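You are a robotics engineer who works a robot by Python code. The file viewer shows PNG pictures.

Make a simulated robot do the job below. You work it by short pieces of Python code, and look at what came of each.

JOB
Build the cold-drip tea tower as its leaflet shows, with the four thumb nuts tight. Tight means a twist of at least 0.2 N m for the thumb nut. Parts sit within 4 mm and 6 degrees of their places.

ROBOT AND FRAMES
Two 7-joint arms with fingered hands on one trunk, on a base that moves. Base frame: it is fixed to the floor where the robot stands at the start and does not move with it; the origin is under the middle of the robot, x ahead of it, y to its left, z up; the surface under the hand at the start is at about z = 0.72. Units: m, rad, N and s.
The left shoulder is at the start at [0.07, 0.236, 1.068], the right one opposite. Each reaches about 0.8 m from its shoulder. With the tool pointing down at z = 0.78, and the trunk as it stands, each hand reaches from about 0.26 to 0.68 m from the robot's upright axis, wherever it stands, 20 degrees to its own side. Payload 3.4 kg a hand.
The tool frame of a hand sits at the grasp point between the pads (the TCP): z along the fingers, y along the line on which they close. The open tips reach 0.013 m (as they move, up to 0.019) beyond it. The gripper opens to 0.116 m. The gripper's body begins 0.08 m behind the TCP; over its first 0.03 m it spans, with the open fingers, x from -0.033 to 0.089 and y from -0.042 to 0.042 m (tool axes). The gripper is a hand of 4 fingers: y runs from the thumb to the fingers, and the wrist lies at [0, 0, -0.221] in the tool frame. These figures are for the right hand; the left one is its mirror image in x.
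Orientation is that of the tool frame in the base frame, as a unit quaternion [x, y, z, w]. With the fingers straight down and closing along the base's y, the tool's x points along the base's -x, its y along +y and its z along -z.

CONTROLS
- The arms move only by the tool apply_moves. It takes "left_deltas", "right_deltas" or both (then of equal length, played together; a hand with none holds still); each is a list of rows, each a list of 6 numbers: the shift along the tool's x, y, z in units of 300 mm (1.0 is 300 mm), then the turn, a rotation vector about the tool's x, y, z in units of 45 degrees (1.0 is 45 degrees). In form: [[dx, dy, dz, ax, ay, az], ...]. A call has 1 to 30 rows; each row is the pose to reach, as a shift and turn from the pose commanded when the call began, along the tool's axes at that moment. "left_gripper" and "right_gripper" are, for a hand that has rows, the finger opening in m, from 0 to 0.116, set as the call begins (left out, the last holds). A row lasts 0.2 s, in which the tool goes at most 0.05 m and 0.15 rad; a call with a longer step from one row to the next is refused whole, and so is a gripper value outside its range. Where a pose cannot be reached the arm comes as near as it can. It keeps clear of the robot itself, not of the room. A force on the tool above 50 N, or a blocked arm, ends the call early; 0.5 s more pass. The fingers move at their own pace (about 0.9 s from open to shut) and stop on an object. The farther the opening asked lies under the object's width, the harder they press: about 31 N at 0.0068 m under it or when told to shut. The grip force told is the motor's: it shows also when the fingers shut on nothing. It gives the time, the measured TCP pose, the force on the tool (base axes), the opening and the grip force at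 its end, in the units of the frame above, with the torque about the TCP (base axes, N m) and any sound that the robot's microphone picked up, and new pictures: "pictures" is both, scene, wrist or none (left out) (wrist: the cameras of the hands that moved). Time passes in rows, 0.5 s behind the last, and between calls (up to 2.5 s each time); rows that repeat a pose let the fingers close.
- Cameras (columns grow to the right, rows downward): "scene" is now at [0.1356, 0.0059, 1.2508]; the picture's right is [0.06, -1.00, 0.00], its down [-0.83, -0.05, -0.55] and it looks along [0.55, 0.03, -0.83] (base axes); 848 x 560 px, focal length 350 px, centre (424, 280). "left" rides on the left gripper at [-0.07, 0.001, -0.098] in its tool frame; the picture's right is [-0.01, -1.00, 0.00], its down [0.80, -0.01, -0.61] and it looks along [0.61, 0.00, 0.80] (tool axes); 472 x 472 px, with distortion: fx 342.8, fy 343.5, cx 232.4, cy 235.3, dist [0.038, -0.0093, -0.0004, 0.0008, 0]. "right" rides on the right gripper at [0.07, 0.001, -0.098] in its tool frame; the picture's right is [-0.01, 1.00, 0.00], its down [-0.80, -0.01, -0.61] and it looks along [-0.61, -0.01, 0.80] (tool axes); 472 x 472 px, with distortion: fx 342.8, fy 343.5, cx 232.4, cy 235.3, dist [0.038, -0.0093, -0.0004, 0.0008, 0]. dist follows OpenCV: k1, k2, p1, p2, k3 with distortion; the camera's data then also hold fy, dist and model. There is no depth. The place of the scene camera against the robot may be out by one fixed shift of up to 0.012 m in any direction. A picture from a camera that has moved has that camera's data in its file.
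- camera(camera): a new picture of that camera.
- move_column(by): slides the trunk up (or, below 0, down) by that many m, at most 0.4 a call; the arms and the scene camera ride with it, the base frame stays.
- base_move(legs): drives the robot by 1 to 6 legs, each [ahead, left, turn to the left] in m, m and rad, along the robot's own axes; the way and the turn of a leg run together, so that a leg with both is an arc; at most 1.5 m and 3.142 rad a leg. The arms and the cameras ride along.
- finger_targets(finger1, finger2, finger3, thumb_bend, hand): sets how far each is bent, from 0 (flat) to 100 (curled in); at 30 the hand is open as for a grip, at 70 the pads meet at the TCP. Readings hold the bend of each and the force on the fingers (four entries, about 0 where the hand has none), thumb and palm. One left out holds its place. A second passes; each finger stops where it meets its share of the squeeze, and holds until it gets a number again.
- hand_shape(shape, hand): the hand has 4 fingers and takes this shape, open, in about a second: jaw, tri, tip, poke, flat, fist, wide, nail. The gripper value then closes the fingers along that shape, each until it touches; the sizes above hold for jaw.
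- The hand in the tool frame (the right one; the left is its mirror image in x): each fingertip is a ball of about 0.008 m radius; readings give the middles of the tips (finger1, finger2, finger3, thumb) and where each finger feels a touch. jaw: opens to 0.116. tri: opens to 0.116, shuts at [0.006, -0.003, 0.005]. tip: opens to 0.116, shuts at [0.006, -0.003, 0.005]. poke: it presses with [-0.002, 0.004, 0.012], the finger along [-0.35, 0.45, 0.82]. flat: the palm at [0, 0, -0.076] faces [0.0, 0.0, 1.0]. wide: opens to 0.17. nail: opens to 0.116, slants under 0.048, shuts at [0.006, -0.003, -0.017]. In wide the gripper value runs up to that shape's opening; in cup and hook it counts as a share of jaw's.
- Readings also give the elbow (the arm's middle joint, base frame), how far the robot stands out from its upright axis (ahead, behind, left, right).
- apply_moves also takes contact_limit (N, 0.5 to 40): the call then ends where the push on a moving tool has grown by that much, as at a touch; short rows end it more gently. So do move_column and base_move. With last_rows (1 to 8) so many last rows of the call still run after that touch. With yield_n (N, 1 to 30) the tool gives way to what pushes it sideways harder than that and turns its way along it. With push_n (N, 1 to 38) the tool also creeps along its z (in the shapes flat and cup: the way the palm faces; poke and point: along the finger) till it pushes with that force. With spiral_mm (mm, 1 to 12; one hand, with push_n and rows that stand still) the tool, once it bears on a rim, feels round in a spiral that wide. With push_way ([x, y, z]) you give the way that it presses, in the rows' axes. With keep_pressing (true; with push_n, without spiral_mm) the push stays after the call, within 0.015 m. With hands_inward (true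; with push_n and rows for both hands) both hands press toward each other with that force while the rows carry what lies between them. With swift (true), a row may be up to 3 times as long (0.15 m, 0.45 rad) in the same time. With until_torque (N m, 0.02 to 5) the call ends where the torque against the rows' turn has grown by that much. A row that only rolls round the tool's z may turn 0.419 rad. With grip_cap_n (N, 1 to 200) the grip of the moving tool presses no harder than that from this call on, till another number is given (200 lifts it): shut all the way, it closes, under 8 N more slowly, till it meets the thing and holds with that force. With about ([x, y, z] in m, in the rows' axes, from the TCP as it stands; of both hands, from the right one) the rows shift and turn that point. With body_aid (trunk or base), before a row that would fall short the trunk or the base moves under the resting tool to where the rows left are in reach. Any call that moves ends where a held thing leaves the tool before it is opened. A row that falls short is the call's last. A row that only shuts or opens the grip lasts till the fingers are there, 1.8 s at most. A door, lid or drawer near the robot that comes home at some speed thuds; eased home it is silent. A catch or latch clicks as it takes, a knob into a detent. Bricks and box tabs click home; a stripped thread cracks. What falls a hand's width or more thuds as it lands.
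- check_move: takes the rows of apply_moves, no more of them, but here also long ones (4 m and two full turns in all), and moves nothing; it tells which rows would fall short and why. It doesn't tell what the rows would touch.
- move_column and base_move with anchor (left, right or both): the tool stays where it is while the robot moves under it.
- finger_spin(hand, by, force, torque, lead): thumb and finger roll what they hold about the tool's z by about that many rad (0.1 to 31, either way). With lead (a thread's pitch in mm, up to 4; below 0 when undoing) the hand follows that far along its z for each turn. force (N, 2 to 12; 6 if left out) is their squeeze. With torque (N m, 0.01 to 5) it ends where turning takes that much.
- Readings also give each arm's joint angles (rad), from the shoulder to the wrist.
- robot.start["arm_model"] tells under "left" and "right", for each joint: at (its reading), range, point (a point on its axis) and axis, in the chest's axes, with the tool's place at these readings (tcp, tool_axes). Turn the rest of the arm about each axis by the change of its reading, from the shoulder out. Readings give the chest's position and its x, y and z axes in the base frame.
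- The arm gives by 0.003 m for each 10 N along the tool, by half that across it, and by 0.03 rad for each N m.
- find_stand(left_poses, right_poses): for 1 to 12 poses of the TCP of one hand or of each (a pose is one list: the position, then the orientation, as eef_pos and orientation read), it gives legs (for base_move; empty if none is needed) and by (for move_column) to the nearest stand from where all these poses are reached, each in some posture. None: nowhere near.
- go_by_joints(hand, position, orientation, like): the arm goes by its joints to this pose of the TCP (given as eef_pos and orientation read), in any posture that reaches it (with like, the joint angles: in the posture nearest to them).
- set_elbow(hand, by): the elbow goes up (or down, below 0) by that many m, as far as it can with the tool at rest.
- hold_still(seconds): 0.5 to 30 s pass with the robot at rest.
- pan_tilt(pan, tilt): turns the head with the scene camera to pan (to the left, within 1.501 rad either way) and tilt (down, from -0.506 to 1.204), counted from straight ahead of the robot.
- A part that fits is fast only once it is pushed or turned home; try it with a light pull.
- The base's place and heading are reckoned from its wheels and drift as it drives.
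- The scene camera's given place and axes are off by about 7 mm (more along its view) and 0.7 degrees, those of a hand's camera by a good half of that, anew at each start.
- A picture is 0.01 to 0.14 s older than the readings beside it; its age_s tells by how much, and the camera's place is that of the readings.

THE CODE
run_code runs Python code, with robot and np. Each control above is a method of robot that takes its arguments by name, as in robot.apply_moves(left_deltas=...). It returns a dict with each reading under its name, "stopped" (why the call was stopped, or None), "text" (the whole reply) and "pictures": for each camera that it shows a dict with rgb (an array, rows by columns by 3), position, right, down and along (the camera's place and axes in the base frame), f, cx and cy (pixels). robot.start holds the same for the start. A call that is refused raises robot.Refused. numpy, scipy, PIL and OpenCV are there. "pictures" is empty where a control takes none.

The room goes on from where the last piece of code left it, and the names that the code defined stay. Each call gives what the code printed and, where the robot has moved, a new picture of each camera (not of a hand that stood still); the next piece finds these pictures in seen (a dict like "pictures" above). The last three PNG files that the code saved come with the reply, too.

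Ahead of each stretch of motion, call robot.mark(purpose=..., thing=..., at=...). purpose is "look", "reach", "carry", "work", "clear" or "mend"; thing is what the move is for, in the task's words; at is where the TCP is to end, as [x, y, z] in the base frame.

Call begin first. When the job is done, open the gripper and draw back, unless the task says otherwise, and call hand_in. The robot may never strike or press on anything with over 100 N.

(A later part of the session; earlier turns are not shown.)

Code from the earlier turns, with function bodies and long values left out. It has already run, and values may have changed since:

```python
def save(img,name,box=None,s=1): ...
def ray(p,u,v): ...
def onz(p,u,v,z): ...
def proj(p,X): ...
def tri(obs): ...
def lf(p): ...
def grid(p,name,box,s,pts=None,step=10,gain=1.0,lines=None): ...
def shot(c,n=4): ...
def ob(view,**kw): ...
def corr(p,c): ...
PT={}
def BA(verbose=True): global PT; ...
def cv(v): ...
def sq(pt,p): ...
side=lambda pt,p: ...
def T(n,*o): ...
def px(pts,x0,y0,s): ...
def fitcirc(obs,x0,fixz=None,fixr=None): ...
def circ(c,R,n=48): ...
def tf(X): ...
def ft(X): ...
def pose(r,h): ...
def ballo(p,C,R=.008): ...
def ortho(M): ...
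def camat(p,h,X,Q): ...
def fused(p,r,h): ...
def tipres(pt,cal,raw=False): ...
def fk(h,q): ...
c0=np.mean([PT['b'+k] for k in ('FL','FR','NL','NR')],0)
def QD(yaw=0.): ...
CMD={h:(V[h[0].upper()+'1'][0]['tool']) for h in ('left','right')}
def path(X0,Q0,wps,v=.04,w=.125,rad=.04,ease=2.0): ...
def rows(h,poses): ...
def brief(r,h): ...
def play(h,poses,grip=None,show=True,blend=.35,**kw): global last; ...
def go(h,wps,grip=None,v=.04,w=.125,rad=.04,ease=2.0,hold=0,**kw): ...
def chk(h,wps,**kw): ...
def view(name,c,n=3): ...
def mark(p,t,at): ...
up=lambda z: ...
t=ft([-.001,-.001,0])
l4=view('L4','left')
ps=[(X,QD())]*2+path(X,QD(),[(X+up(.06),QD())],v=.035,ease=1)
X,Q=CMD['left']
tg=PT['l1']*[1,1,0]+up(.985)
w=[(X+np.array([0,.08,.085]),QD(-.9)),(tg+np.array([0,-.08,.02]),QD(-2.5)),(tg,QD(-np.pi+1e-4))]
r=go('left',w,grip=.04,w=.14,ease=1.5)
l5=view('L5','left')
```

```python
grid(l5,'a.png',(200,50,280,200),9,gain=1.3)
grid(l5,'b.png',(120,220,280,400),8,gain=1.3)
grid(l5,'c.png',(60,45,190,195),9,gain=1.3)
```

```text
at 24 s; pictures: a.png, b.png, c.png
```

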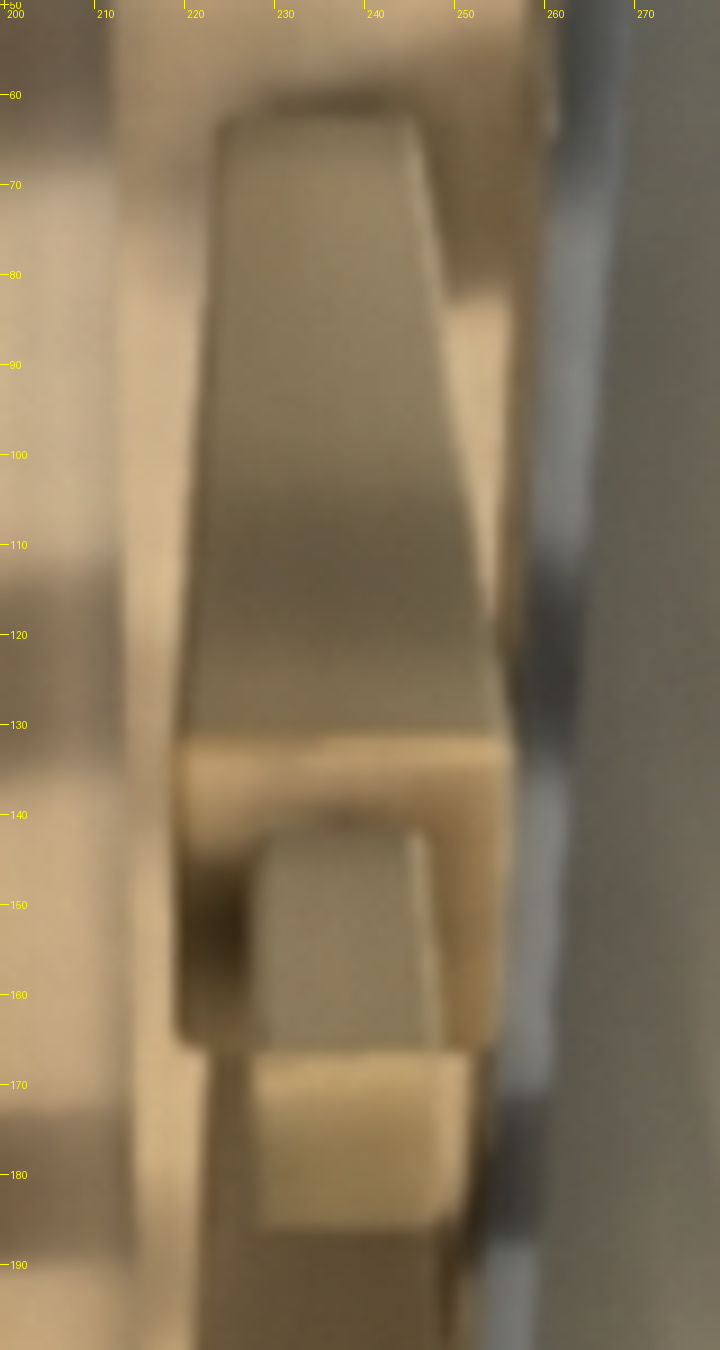

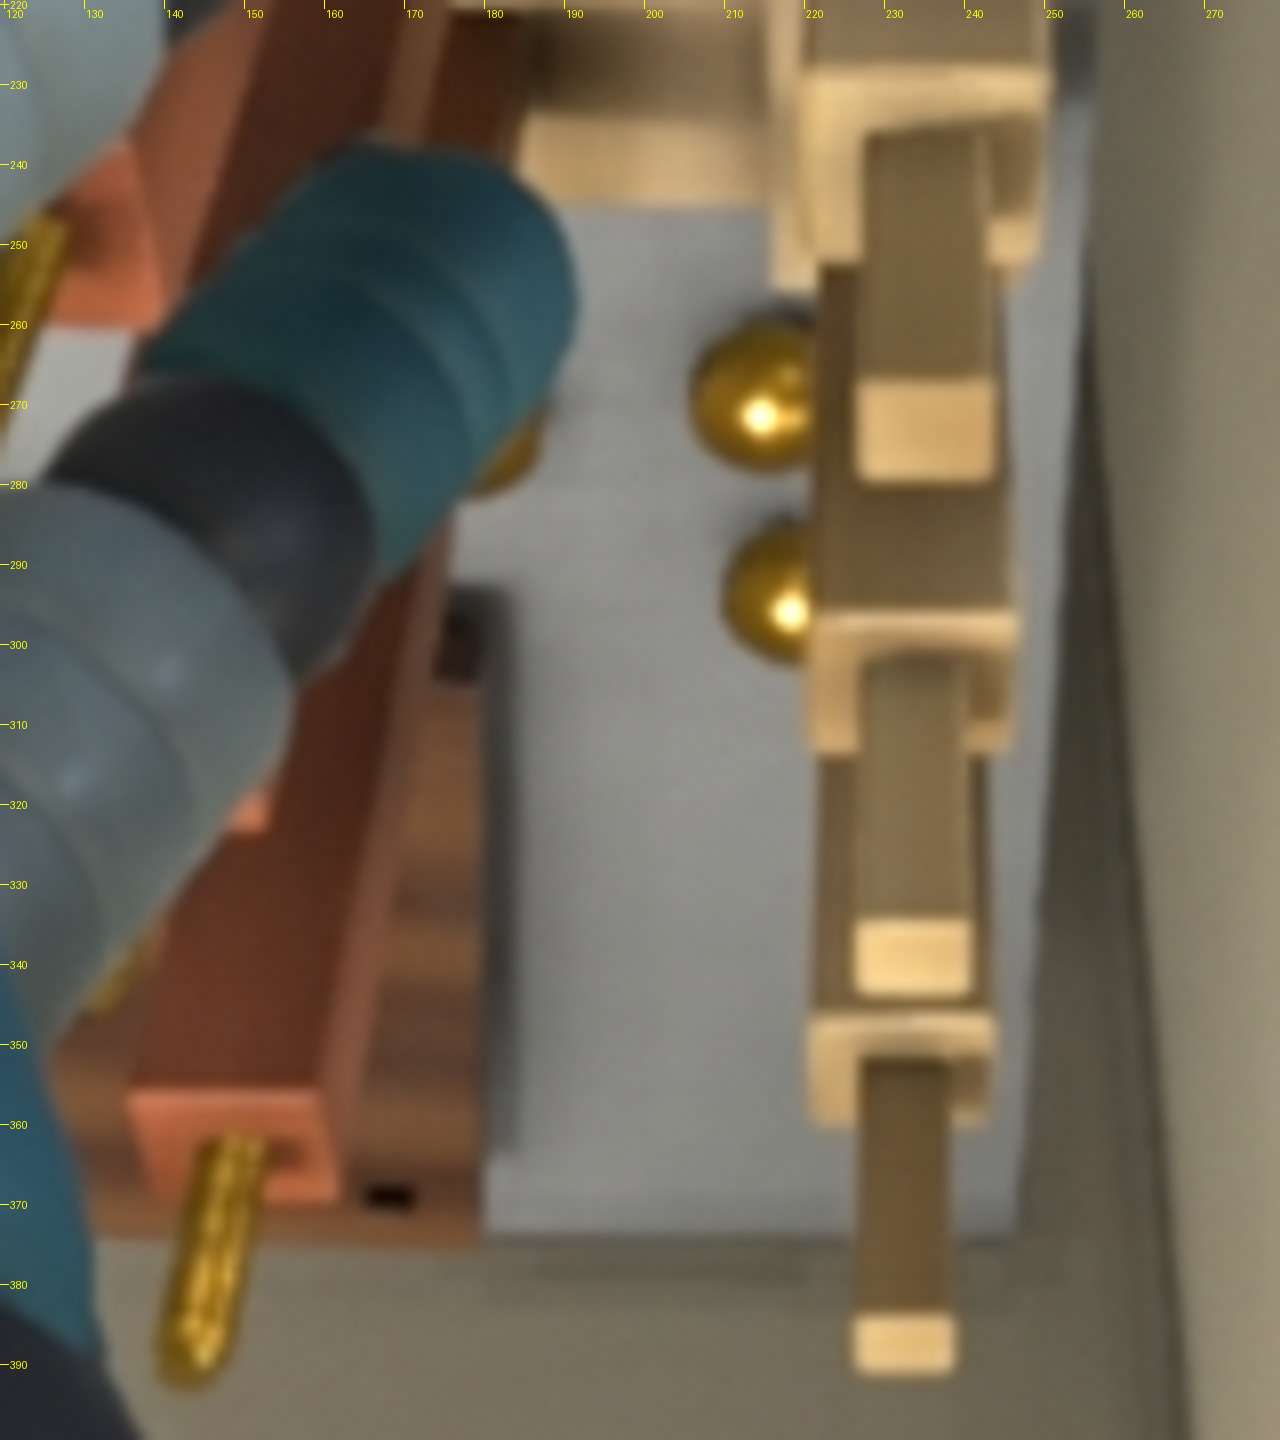

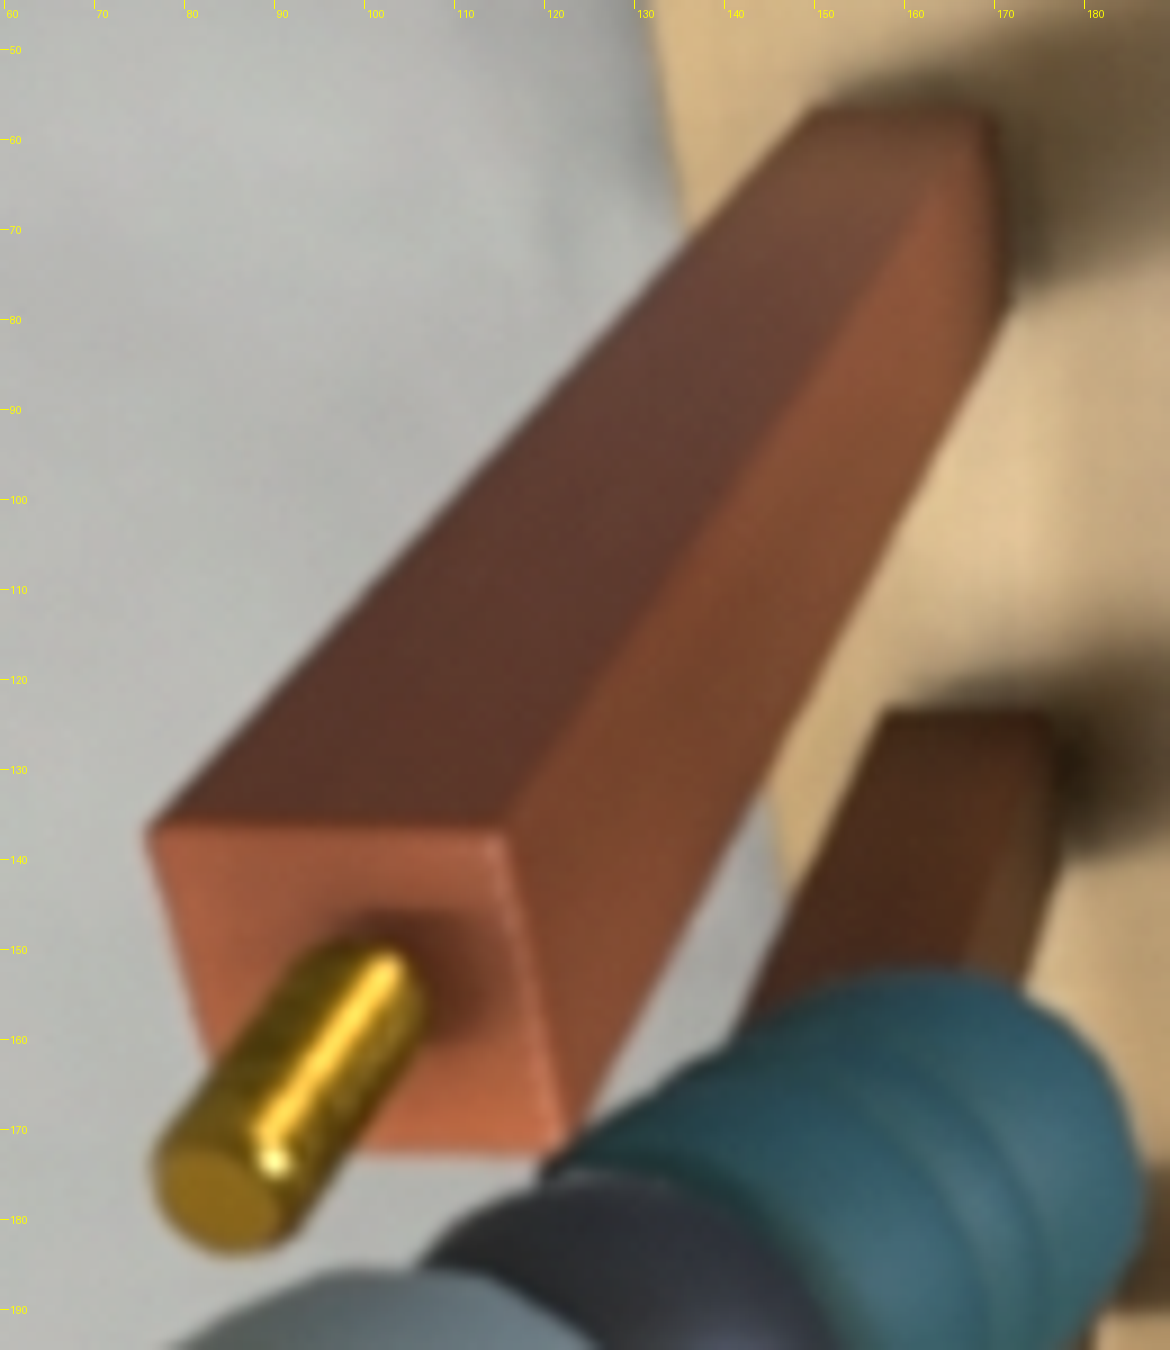

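```python
p1=lambda q,x0,y0,s:px([q],x0,y0,s)[0]
ob('L5',l1=p1((361,1141),200,50,9),l2=p1((926,431),120,220,8),l3=p1((913,958),120,220,8),l4=p1((904,1344),120,220,8),u1=p1((220,1195),60,45,9),u4=p1((186,1364),120,220,8),mFL=p1((389,1197),120,220,8))
BA()
for k,v in PT.items(): print(k,v,tf(v))
s0,s1,l0,l1,r0,r1,l5=[cv(v) for v in ('S0','S1','L0','L1','R0','R1','L5')]
def TT(n,*o):
    X,e=tri(o); print(n,tf(X),e); return X
TT('l1 FL',(l0,352/3-.5,584/3-.5),(l1,63/5+149.5,510/5-.5),(l5,*p1((499,1051),200,50,9)))
TT('l1 FR',(l0,428/3-.5,591/3-.5),(l1,144/5+149.5,516/5-.5),(l5,*p1((175,1051),200,50,9)))
TT('u1 FL',(l0,636/3-.5,641/3-.5),(l1,345/5+149.5,566/5-.5),(l5,*p1((572,1158),60,45,9)))
TT('u1 NR',(l0,706/3-.5,712/3-.5),(l1,417/5+149.5,654/5-.5),(l5,*p1((142,826),60,45,9)))
for z in (.912,.914): print(z,tf([onz(l5,*p1(q,200,50,9),z) for q in[(170,738),(518,738),(499,1051),(175,1051)]]))
print(tf([onz(l5,*p1(q,200,50,9),PT['l1'][2]) for q in[(250,1051),(474,1052),(464,1231),(257,1231)]]))
print(tf([onz(l5,*p1(q,60,45,9),.923) for q in[(142,826),(510,833),(572,1158)]]))
for z in (.745,.75,.755,.76): print(z,tf([onz(l5,*p1(q,200,50,9),z) for q in[(214,118),(420,115)]]))
for z in (.73,.735,.74): print(z,tf([onz(l5,*p1(q,60,45,9),z) for q in[(812,105),(995,108),(1012,295)]]))
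```

```text
cost 28.20869343793874 253
{'S': array([-0.0004, -0.0021,  0.0055,  0.0096,  0.0003,  0.0024]), 'L': array([-0.0044, -0.0014, -0.0052, -0.004 ,  0.007 , -0.0001]), 'R': array([-0.0023, -0.0008,  0.0016,  0.0009, -0.0013, -0.0003])}
L0 rms 0.29 [] [-0.0005  0.0003 -0.0003 -0.0002 -0.001   0.0008]
L1 rms 0.23 [] [-0.0002 -0.0002 -0.0001  0.0009  0.0006 -0.0003]
L5 rms 0.20 [] [-0.0005 -0.0002  0.0002 -0.0008  0.     -0.0003]
R1 rms 0.08 [] [-0.0002 -0.0001  0.      0.     -0.0001  0.    ]
S0 rms 0.20 [] [-0.0001 -0.0002 -0.0002  0.0001  0.0001  0.0002]
S1 rms 0.16 [] [ 0.0001  0.0001  0.0002  0.0001 -0.0001 -0.0001]
bFL [0.4583 0.065  0.7489] [0.074  0.0755 0.7489]
bFR [ 0.4359 -0.083   0.7489] [ 0.0739 -0.0742  0.7489]
bNL [0.3104 0.0874 0.7489] [-0.0756  0.0756  0.7489]
bNR [ 0.2879 -0.0606  0.7489] [-0.0757 -0.074   0.7489]
fk [0.5643 0.2087 0.8159] [0.1575 0.2334 0.8159]
fs [0.5738 0.2142 0.7279] [0.1661 0.2402 0.7279]
l1 [0.3687 0.4303 0.9416] [-0.0688  0.4234  0.9416]
l2 [0.4301 0.4207 0.9416] [-0.0068  0.423   0.9416]
l3 [0.4912 0.4114 0.9416] [0.055  0.4229 0.9416]
l4 [0.5526 0.4023 0.9416] [0.1171 0.423  0.9416]
lfTL [0.6434 0.0242 0.9848] [0.2631 0.0626 0.9848]
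lk [ 0.2817 -0.1401  0.7592] [-0.07   -0.1536  0.7592]
mFL [0.8282 0.2521 0.7492] [0.412  0.3155 0.7492]
mFR [0.795  0.1063 0.7492] [0.4009 0.1664 0.7492]
mNL [0.6823 0.2853 0.7493] [0.2628 0.3266 0.7493]
mNR [0.6491 0.1394 0.7493] [0.2517 0.1775 0.7493]
n1 [0.6708 0.3675 0.7313] [0.2392 0.4062 0.7313]
n2 [0.6212 0.3164 0.7296] [0.1978 0.3483 0.7296]
tFL [ 0.3977 -0.2358  0.7502] [ 0.0588 -0.2309  0.7502]
tFR [ 0.3748 -0.3837  0.7502] [ 0.0582 -0.3806  0.7502]
tNL [ 0.2497 -0.2129  0.7502] [-0.0908 -0.2303  0.7502]
tNR [ 0.2269 -0.3608  0.7502] [-0.0914 -0.38    0.7502]
u1 [0.3585 0.361  0.9442] [-0.0687  0.3533  0.9442]
u2 [0.4201 0.352  0.944 ] [-0.0064  0.3536  0.944 ]
u3 [0.4804 0.3423 0.9441] [0.0547 0.353  0.9441]
u4 [0.5416 0.3332 0.9442] [0.1166 0.3531 0.9442]
l1 FL [-0.0597  0.4325  0.9125] [0.0009, 0.0006, 0.0003]
l1 FR [-0.0587  0.4135  0.9119] [0.0005, 0.0006, 0.0005]
u1 FL [-0.059   0.3633  0.9216] [0.0004, 0.0003, 0.0001]
u1 NR [-0.0781  0.343   0.9206] [0.0004, 0.0004, 0.0006]
0.912 [[-0.0784  0.4131  0.912 ]
 [-0.0786  0.4329  0.912 ]
 [-0.0593  0.4329  0.912 ]
 [-0.059   0.4132  0.912 ]]
0.914 [[-0.0792  0.4131  0.914 ]
 [-0.0794  0.4327  0.914 ]
 [-0.0603  0.4327  0.914 ]
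 [-0.06    0.4132  0.914 ]]
[[-0.0738  0.4179  0.9416]
 [-0.0739  0.4292  0.9416]
 [-0.0637  0.4292  0.9416]
 [-0.0635  0.4183  0.9416]]
[[-0.079   0.3447  0.923 ]
 [-0.079   0.3641  0.923 ]
 [-0.0598  0.3639  0.923 ]]
0.745 [[-0.0768  0.4126  0.745 ]
 [-0.0773  0.433   0.745 ]]
0.75 [[-0.0778  0.4126  0.75  ]
 [-0.0783  0.4328  0.75  ]]
0.755 [[-0.0788  0.4127  0.755 ]
 [-0.0793  0.4326  0.755 ]]
0.76 [[-0.0798  0.4128  0.76  ]
 [-0.0803  0.4324  0.76  ]]
0.73 [[-0.0779  0.3445  0.73  ]
 [-0.078   0.3632  0.73  ]
 [-0.0604  0.3632  0.73  ]]
0.735 [[-0.0789  0.3456  0.735 ]
 [-0.079   0.364   0.735 ]
 [-0.0616  0.364   0.735 ]]
0.74 [[-0.0798  0.3466  0.74  ]
 [-0.0799  0.3648  0.74  ]
 [-0.0628  0.3648  0.74  ]]
at 24 s; pictures: none, as the robot has not moved
```

```python
QP=QD(np.pi)
g=ft(tf(PT['l1'])*[1,1,0]+[-.019,0,.895])
mark('reach','lower post',g)
r=go('left',[(g+up(.055),QP),(g,QP)],grip=.035,v=.03,rad=.01,ease=1.5)
l6=view('L6','left')
r=play('left',[(g,QP)],grip=0.0,grip_cap_n=200)
print(r['left_fingertips'],r['left_bend'])
l7=view('L7','left')
grid(l6,'a.png',(100,0,380,400),3.5,step=20,gain=1.2)
grid(l7,'b.png',(100,0,380,400),3.5,step=20,gain=1.2)
```

```text
left t 25.4 stop None X [0.3487 0.4333 0.8928] tab [-0.0891  0.4234  0.8928] rot [ 0.003 -0.003 -3.138] F [0.9, -0.4, -0.2] T [0.03, -0.01, 0.01] gap 0.0335 grip 0.1
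   q [1.278, 1.574, -1.826, 1.925, 1.363, -1.054, -1.312] elbow(tab) [-0.3514  0.4615  1.2697] chest [0.0038, 0.0011, 1.2844] ff [0.0, 0.1, 0.0, 0.0, 0.0, 0.1]
   | left joints allow a turn about the tool's z of: [1.571, -4.189]
left t 26.2 stop None X [0.3498 0.4324 0.8949] tab [-0.0879  0.4227  0.8949] rot [ 0.003 -0.003 -3.14 ] F [0.1, 0.5, 1.1] T [-0.02, 0.0, -0.03] gap 0.0136 grip 0.0
   q [1.279, 1.574, -1.824, 1.925, 1.365, -1.058, -1.312] elbow(tab) [-0.3514  0.4615  1.2697] chest [0.0039, 0.0011, 1.2844] ff [0.0, 1.1, 0.9, 0.1, 0.0, 0.0]
   | left_touch: [-, [0.0189, 0.0101, 0.005], [0.019, -0.0099, 0.0047], -]
   | left joints allow a turn about the tool's z of: [1.571, -4.189]
[[-0.0187, 0.0172, 0.0048], [0.0189, 0.017, 0.0047], [0.0186, -0.0176, 0.0045], [-0.0183, -0.014, 0.0047]] [64.0, 64.0, 63.0, 66.0]
at 27 s; pictures: scene, left, a.png, b.png
```

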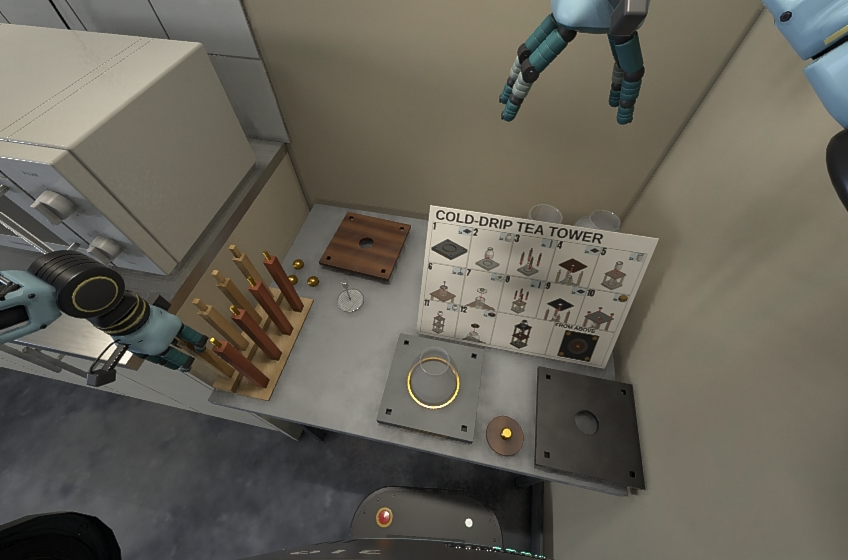

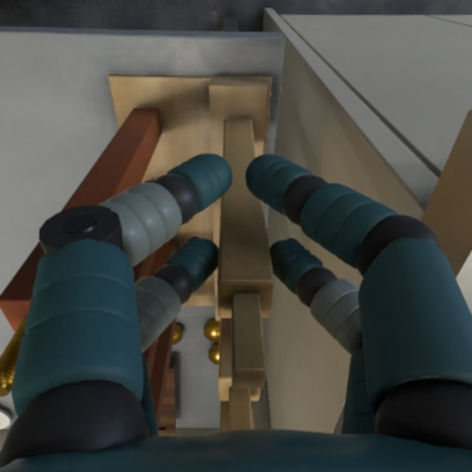

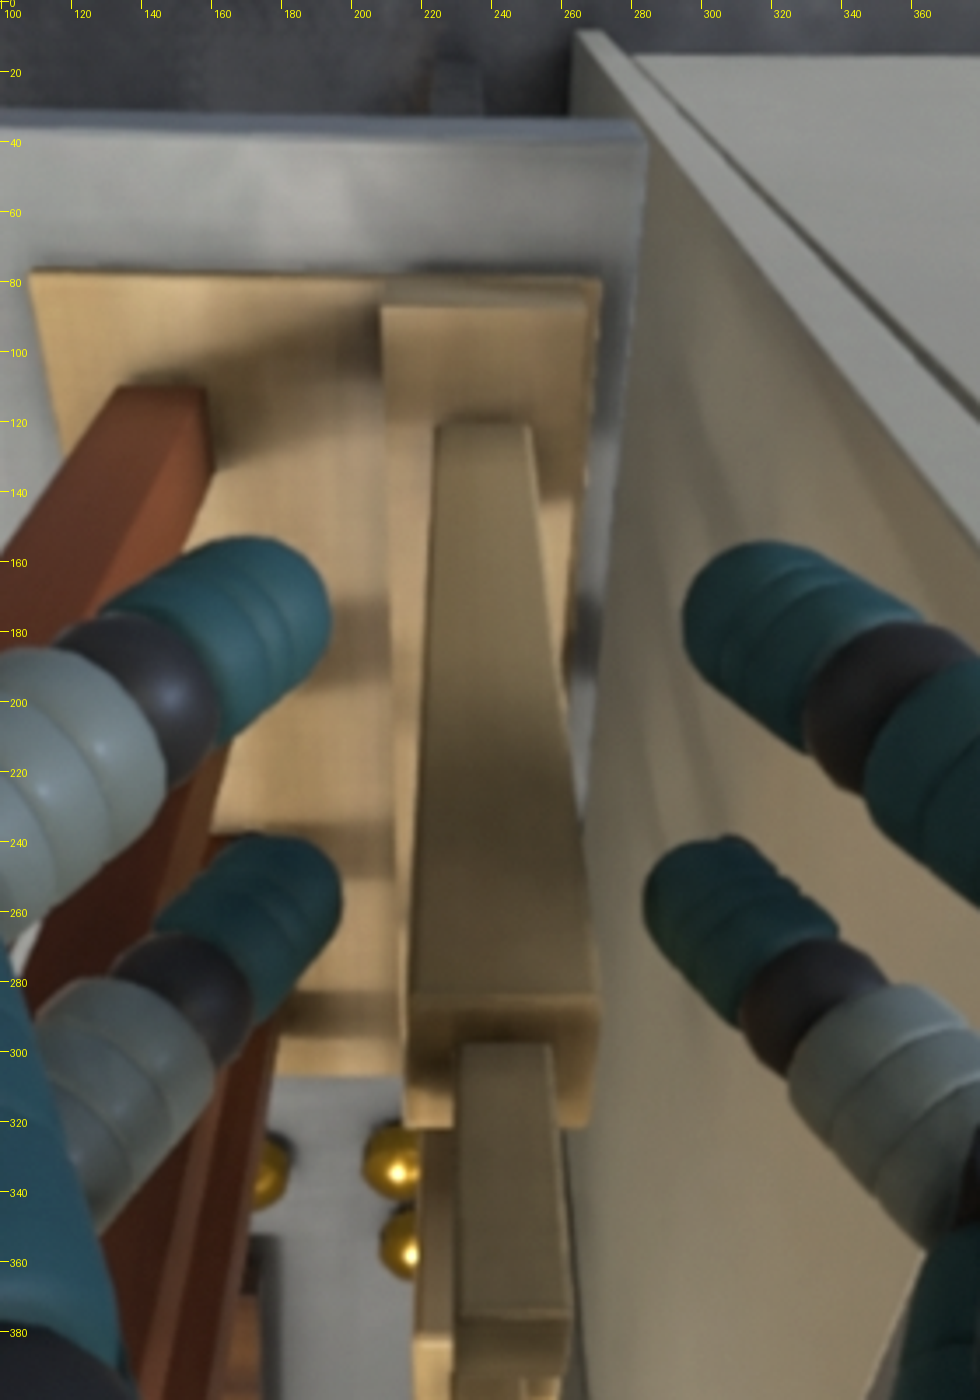

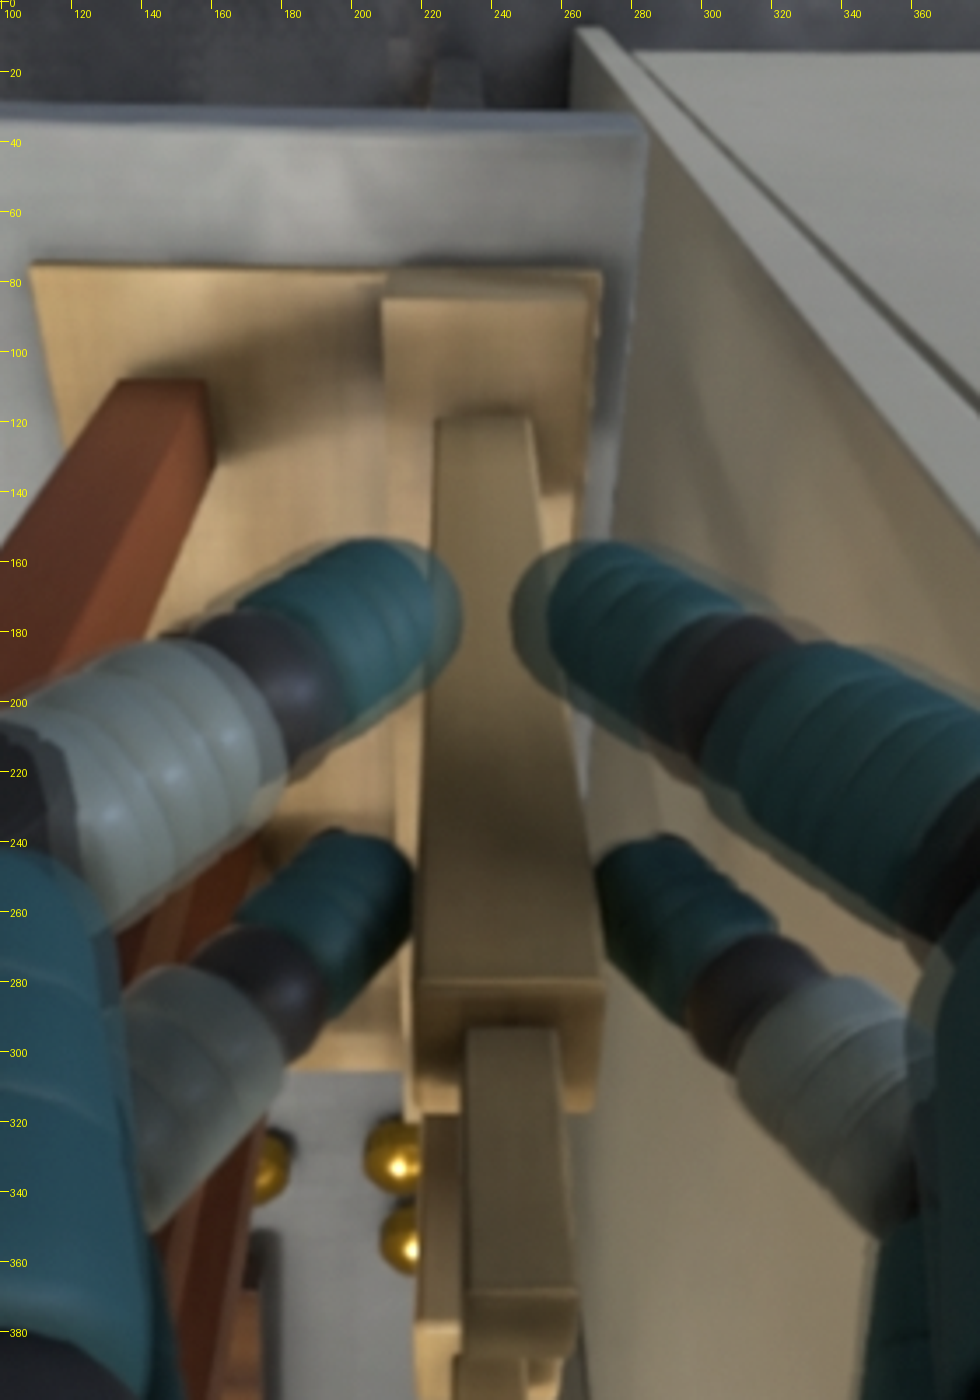

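```python
r=robot.hold_still(seconds=.5); last=r; brief(r,'left'); print(r['left_fingertips'],r['left_bend'])
```

```text
left t 27.1 stop None X [0.3497 0.4323 0.8948] tab [-0.088   0.4225  0.8948] rot [ 0.003 -0.003 -3.14 ] F [-0.1, 0.8, 0.0] T [-0.01, 0.01, -0.03] gap 0.0011 grip 28.0
   q [1.279, 1.574, -1.824, 1.925, 1.365, -1.058, -1.312] elbow(tab) [-0.3514  0.4615  1.2697] chest [0.0039, 0.001, 1.2844] ff [0.1, 2.4, 2.4, 0.0, 0.0, 0.0]
   | left_touch: [-, [0.0193, 0.0089, 0.004], [0.0188, -0.0108, 0.0049], -]
[[-0.0192, 0.0078, 0.0053], [0.0191, 0.0151, 0.0035], [0.0186, -0.0176, 0.0045], [-0.0186, -0.0043, 0.0054]] [70.0, 65.0, 63.0, 70.0]
at 27 s; pictures: scene, left
```

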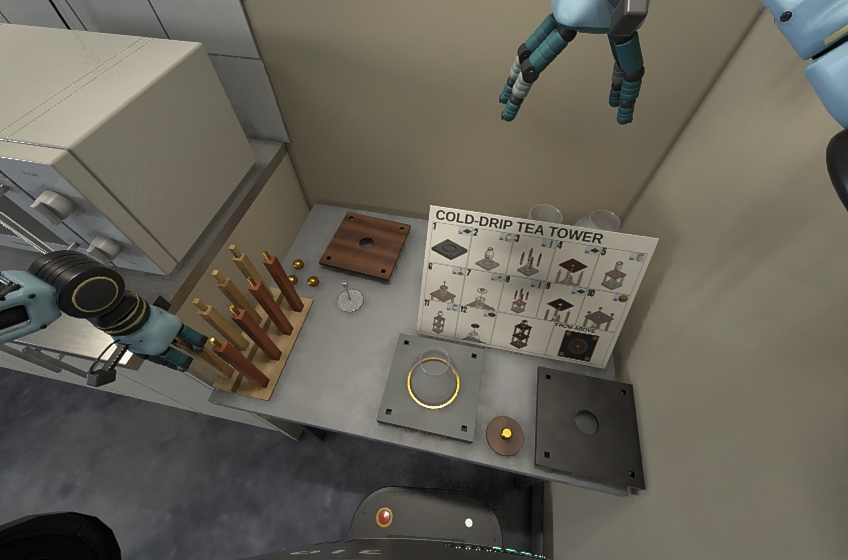

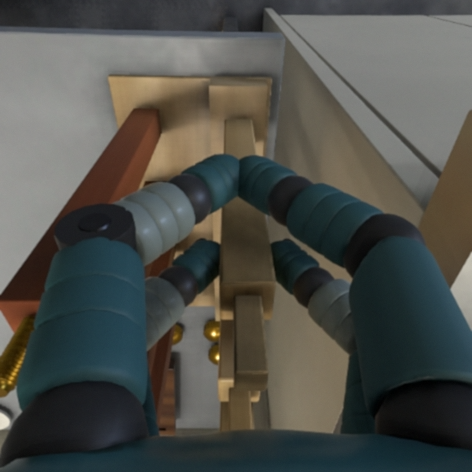

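```python
r=robot.hold_still(seconds=.5); last=r; brief(r,'left'); print(r['left_fingertips'],r['left_bend'])
```

```text
left t 27.8 stop None X [0.3498 0.4324 0.8947] tab [-0.0879  0.4227  0.8947] rot [ 0.003 -0.003 -3.14 ] F [-0.1, -0.2, -0.6] T [-0.02, 0.0, 0.03] gap 0.0026 grip 31.0
   q [1.279, 1.573, -1.824, 1.925, 1.365, -1.058, -1.312] elbow(tab) [-0.3514  0.4615  1.2697] chest [0.0039, 0.0011, 1.2844] ff [0.1, 27.0, 26.9, 0.1, 0.0, 0.0]
   | left_touch: [-, [0.0194, 0.0092, 0.0039], [0.0188, -0.0111, 0.0038], -]
[[-0.019, 0.0077, 0.0037], [0.0191, 0.0133, 0.0039], [0.0195, -0.0155, 0.0036], [-0.0178, -0.0021, 0.0026]] [71.0, 67.0, 65.0, 70.0]
at 28 s; pictures: scene
```

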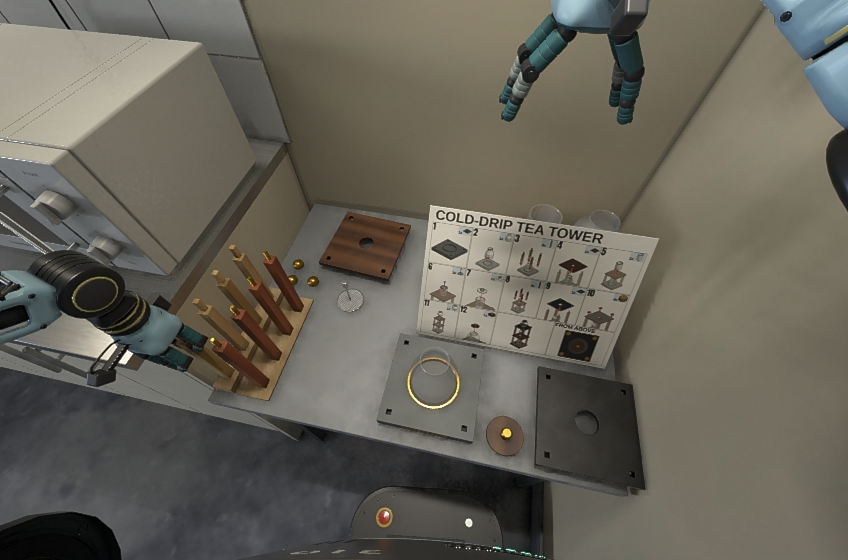

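```python
l8=view('L8','left')
bt={k:tf(PT['b'+k]) for k in('FL','FR','NL','NR')}
hv=ft([bt['NR'][0]-.019,bt['NR'][1],.962])
mark('carry','lower post',hv+up(-.07))
r=go('left',[(g+up(.045),QP)],v=.015,ease=1)
if not r['stopped'] and abs(r['left_wrist_force'][2])<4 and r['left_finger forces'][1]>10:
    w=[(g+up(.095),QP),(ft([-.145,.42,.995]),QP),(ft([-.145,.28,.995]),QP),(hv+up(.01),QP),(hv,QP)]
    r=go('left',w,v=.04,rad=.03)
    l9=view('L9','left'); s9=view('S9','scene')
    grid(l8,'a.png',(180,60,300,400),4,step=20,gain=1.2)
    grid(l9,'b.png',(180,60,300,400),4,step=20,gain=1.2,pts=proj(l9,[PT['bNR']]))
    grid(l9,'c.png',(205,85,270,150),16,step=5,gain=1.3,pts=proj(l9,[PT['bNR']]))
```

```text
left t 29.2 stop None X [0.3504 0.4336 0.9377] tab [-0.0875  0.4239  0.9377] rot [ 0.006 -0.004 -3.14 ] F [0.0, -0.8, 0.0] T [-0.01, 0.03, -0.02] gap 0.0026 grip 31.4
   q [1.326, 1.646, -1.74, 2.002, 1.408, -1.185, -1.335] elbow(tab) [-0.3713  0.4607  1.2787] chest [0.0038, 0.0011, 1.2844] ff [0.0, 27.0, 27.1, 0.0, 0.1, 0.1]
   | left_touch: [-, [0.0187, 0.0087, 0.0041], [0.0192, -0.0107, 0.0049], -]
   | left joints allow a turn about the tool's z of: [1.571, -4.189]
left t 30.9 stop None X [0.2754 0.3327 0.9962] tab [-0.1466  0.313   0.9962] rot [ 0.     0.003 -3.138] F [-0.5, -0.5, -0.9] T [0.02, -0.01, 0.02] gap 0.0026 grip 30.7
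   q [1.3, 1.805, -1.59, 2.522, 1.374, -1.356, -0.981] elbow(tab) [-0.4116  0.4523  1.2861] chest [0.0013, 0.0008, 1.2791] ff [0.0, 27.0, 27.1, 0.0, 0.0, 0.1]
   | left_touch: [-, [0.0195, 0.0087, 0.0041], [0.0186, -0.0117, 0.0044], -]
   | left hand out of reach, approached as far as the arm can: row 6 (row 6: joint 4 at its end (1 is at the shoulder); short by 0.007 m and 0.0 rad)
   | left joints allow a turn about the tool's z of: [1.92, -4.014]
at 31 s; pictures: scene, left, a.png, b.png, c.png
```

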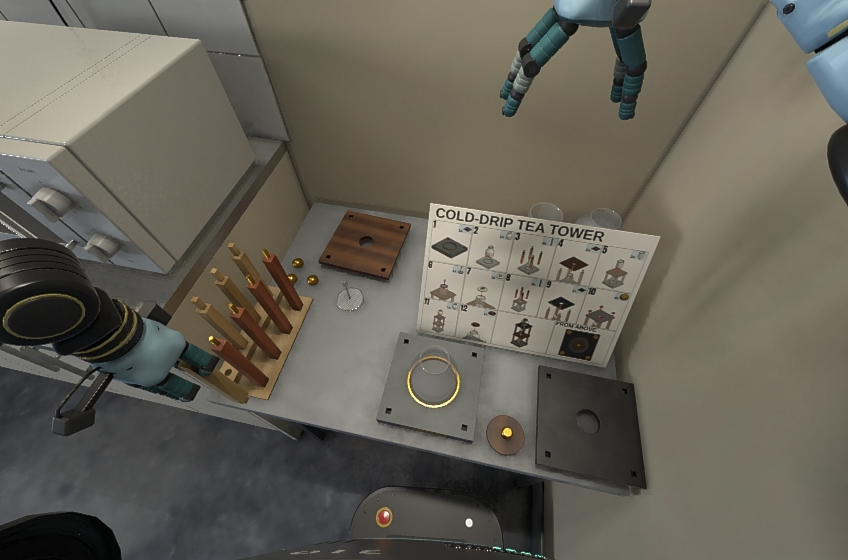

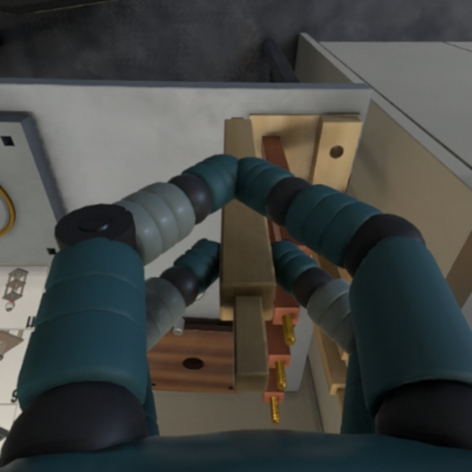

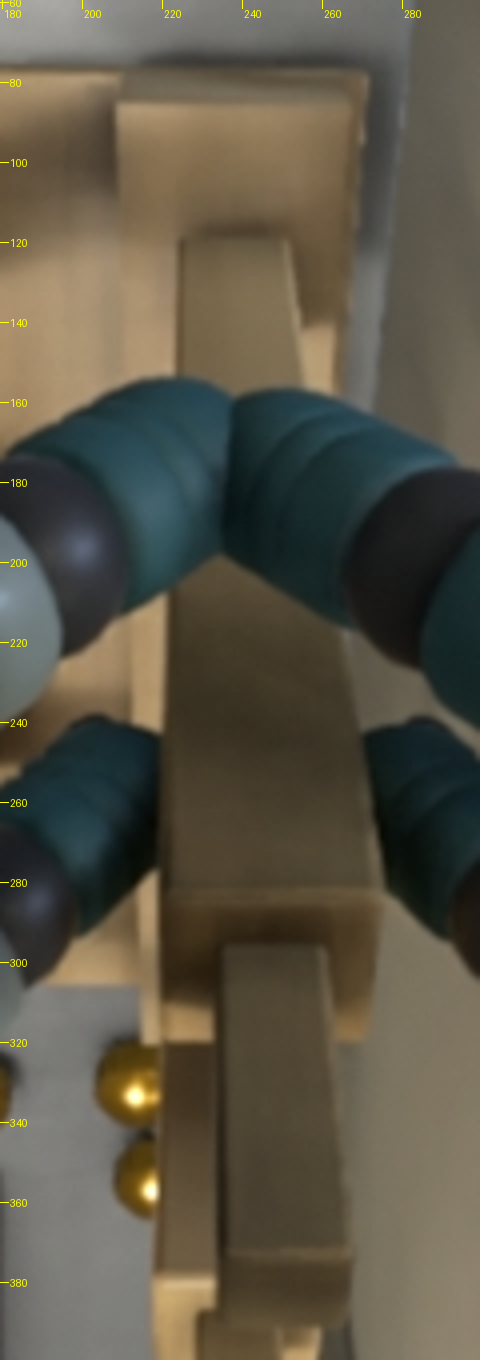

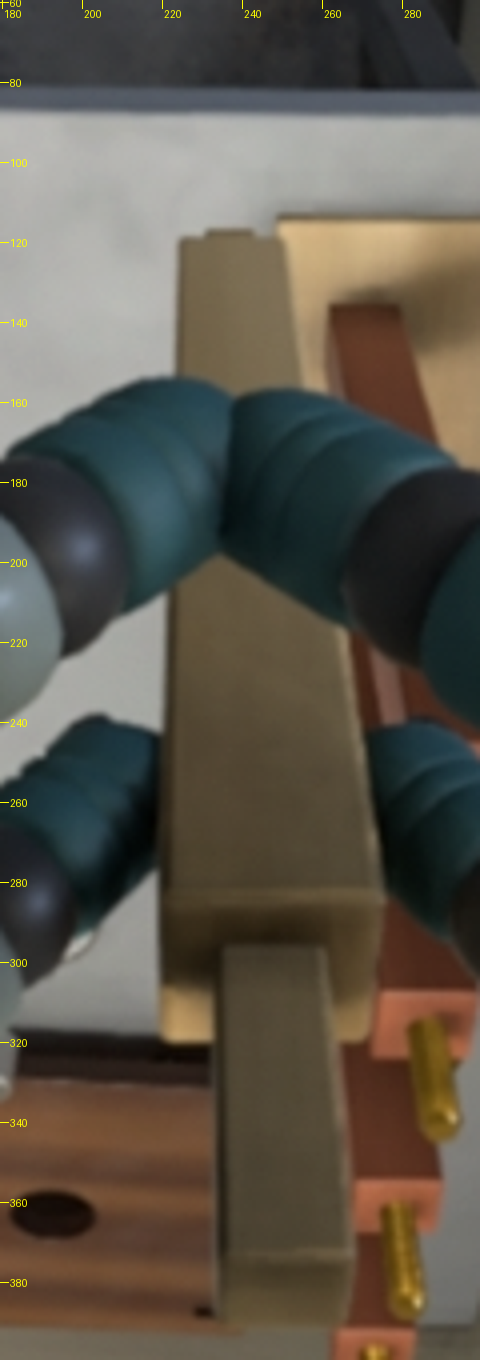

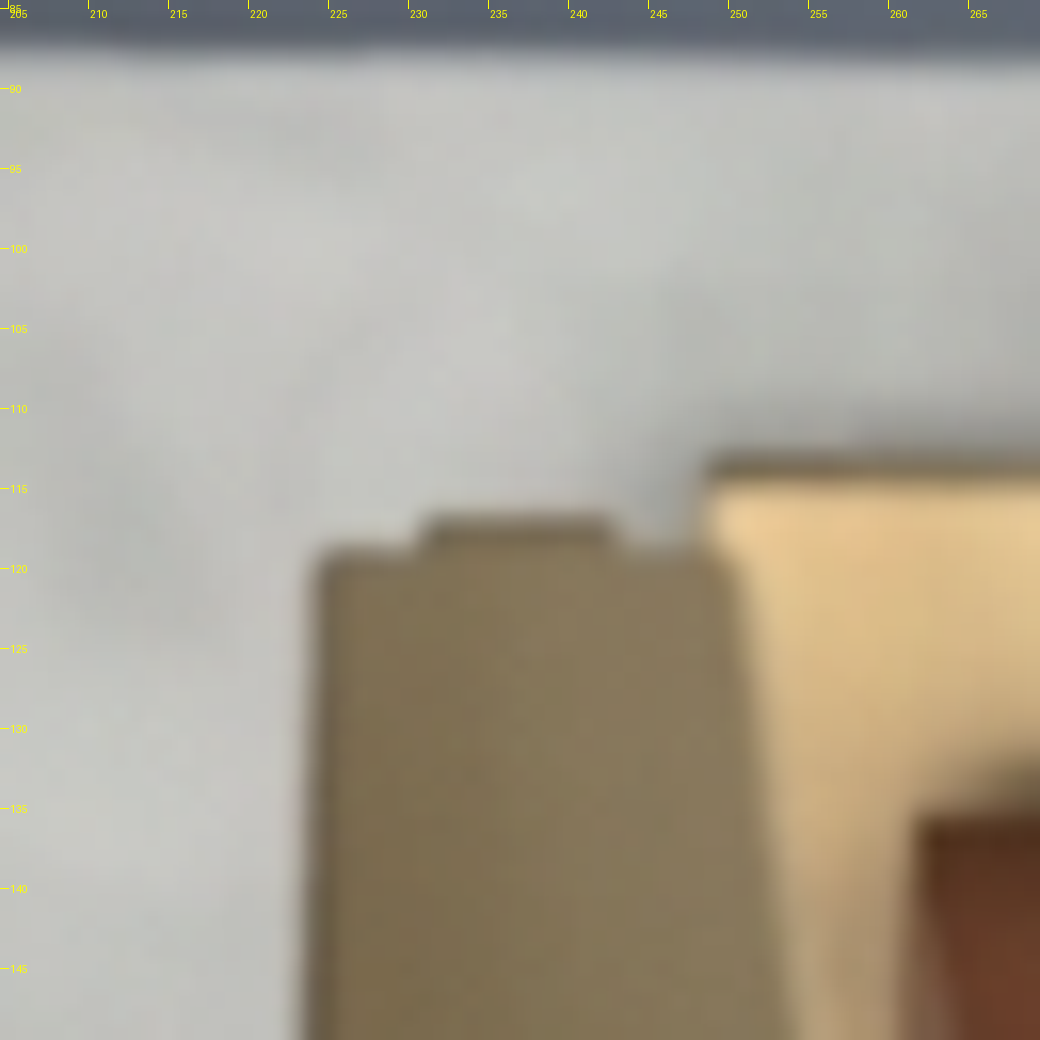

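```python
def go(h,wps,grip=None,v=.04,w=.125,rad=.04,ease=2.0,hold=0,pre=0,**kw):
    ps=path(*CMD[h],wps,v,w,rad,ease); ps=[CMD[h]]*pre+ps+[ps[-1]]*hold
    assert len(ps)<=30,len(ps)
    t=robot.check_move(**{h+'_deltas':rows(h,ps)})['text']
    if not t.startswith('every row'): raise RuntimeError(t)
    return play(h,ps,grip,**kw)
r=go('left',[(ft([-.088,.24,.99]),QP),(ft([-.095,.12,.985]),QP),(ft([-.105,0,.975]),QP),(hv,QP)],v=.04,rad=.03)
l9=view('L9','left'); s9=view('S9','scene')
grid(l9,'b.png',(0,0,472,472),2.5,step=20,gain=1.2,pts=proj(l9,[PT['b'+k] for k in bt]))
grid(l9,'c.png',(205,85,270,150),16,step=5,gain=1.3,pts=proj(l9,[PT['bNR']]))
grid(s9,'a.png',(420,360,520,460),10,step=10,gain=1.3,pts=proj(s9,[PT['bNR']]))
```

```text
left t 35.0 stop None X [ 0.2703 -0.0571  0.9616] tab [-0.0937 -0.0732  0.9616] rot [ 0.     0.    -3.138] F [0.2, -0.5, -0.6] T [0.0, -0.01, 0.0] gap 0.0026 grip 31.2
   q [1.208, 0.131, -1.628, 1.981, 1.197, -1.618, 0.133] elbow(tab) [-0.0821  0.2351  1.1804] chest [0.0032, -0.0005, 1.279] ff [0.0, 27.1, 27.0, 0.1, 0.0, 0.0]
   | left_touch: [-, [0.0189, 0.0085, 0.0041], [0.0188, -0.011, 0.0037], -]
   | left joints allow a turn about the tool's z of: [3.142, -3.142]
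at 35 s; pictures: scene, left, b.png, c.png, a.png
```

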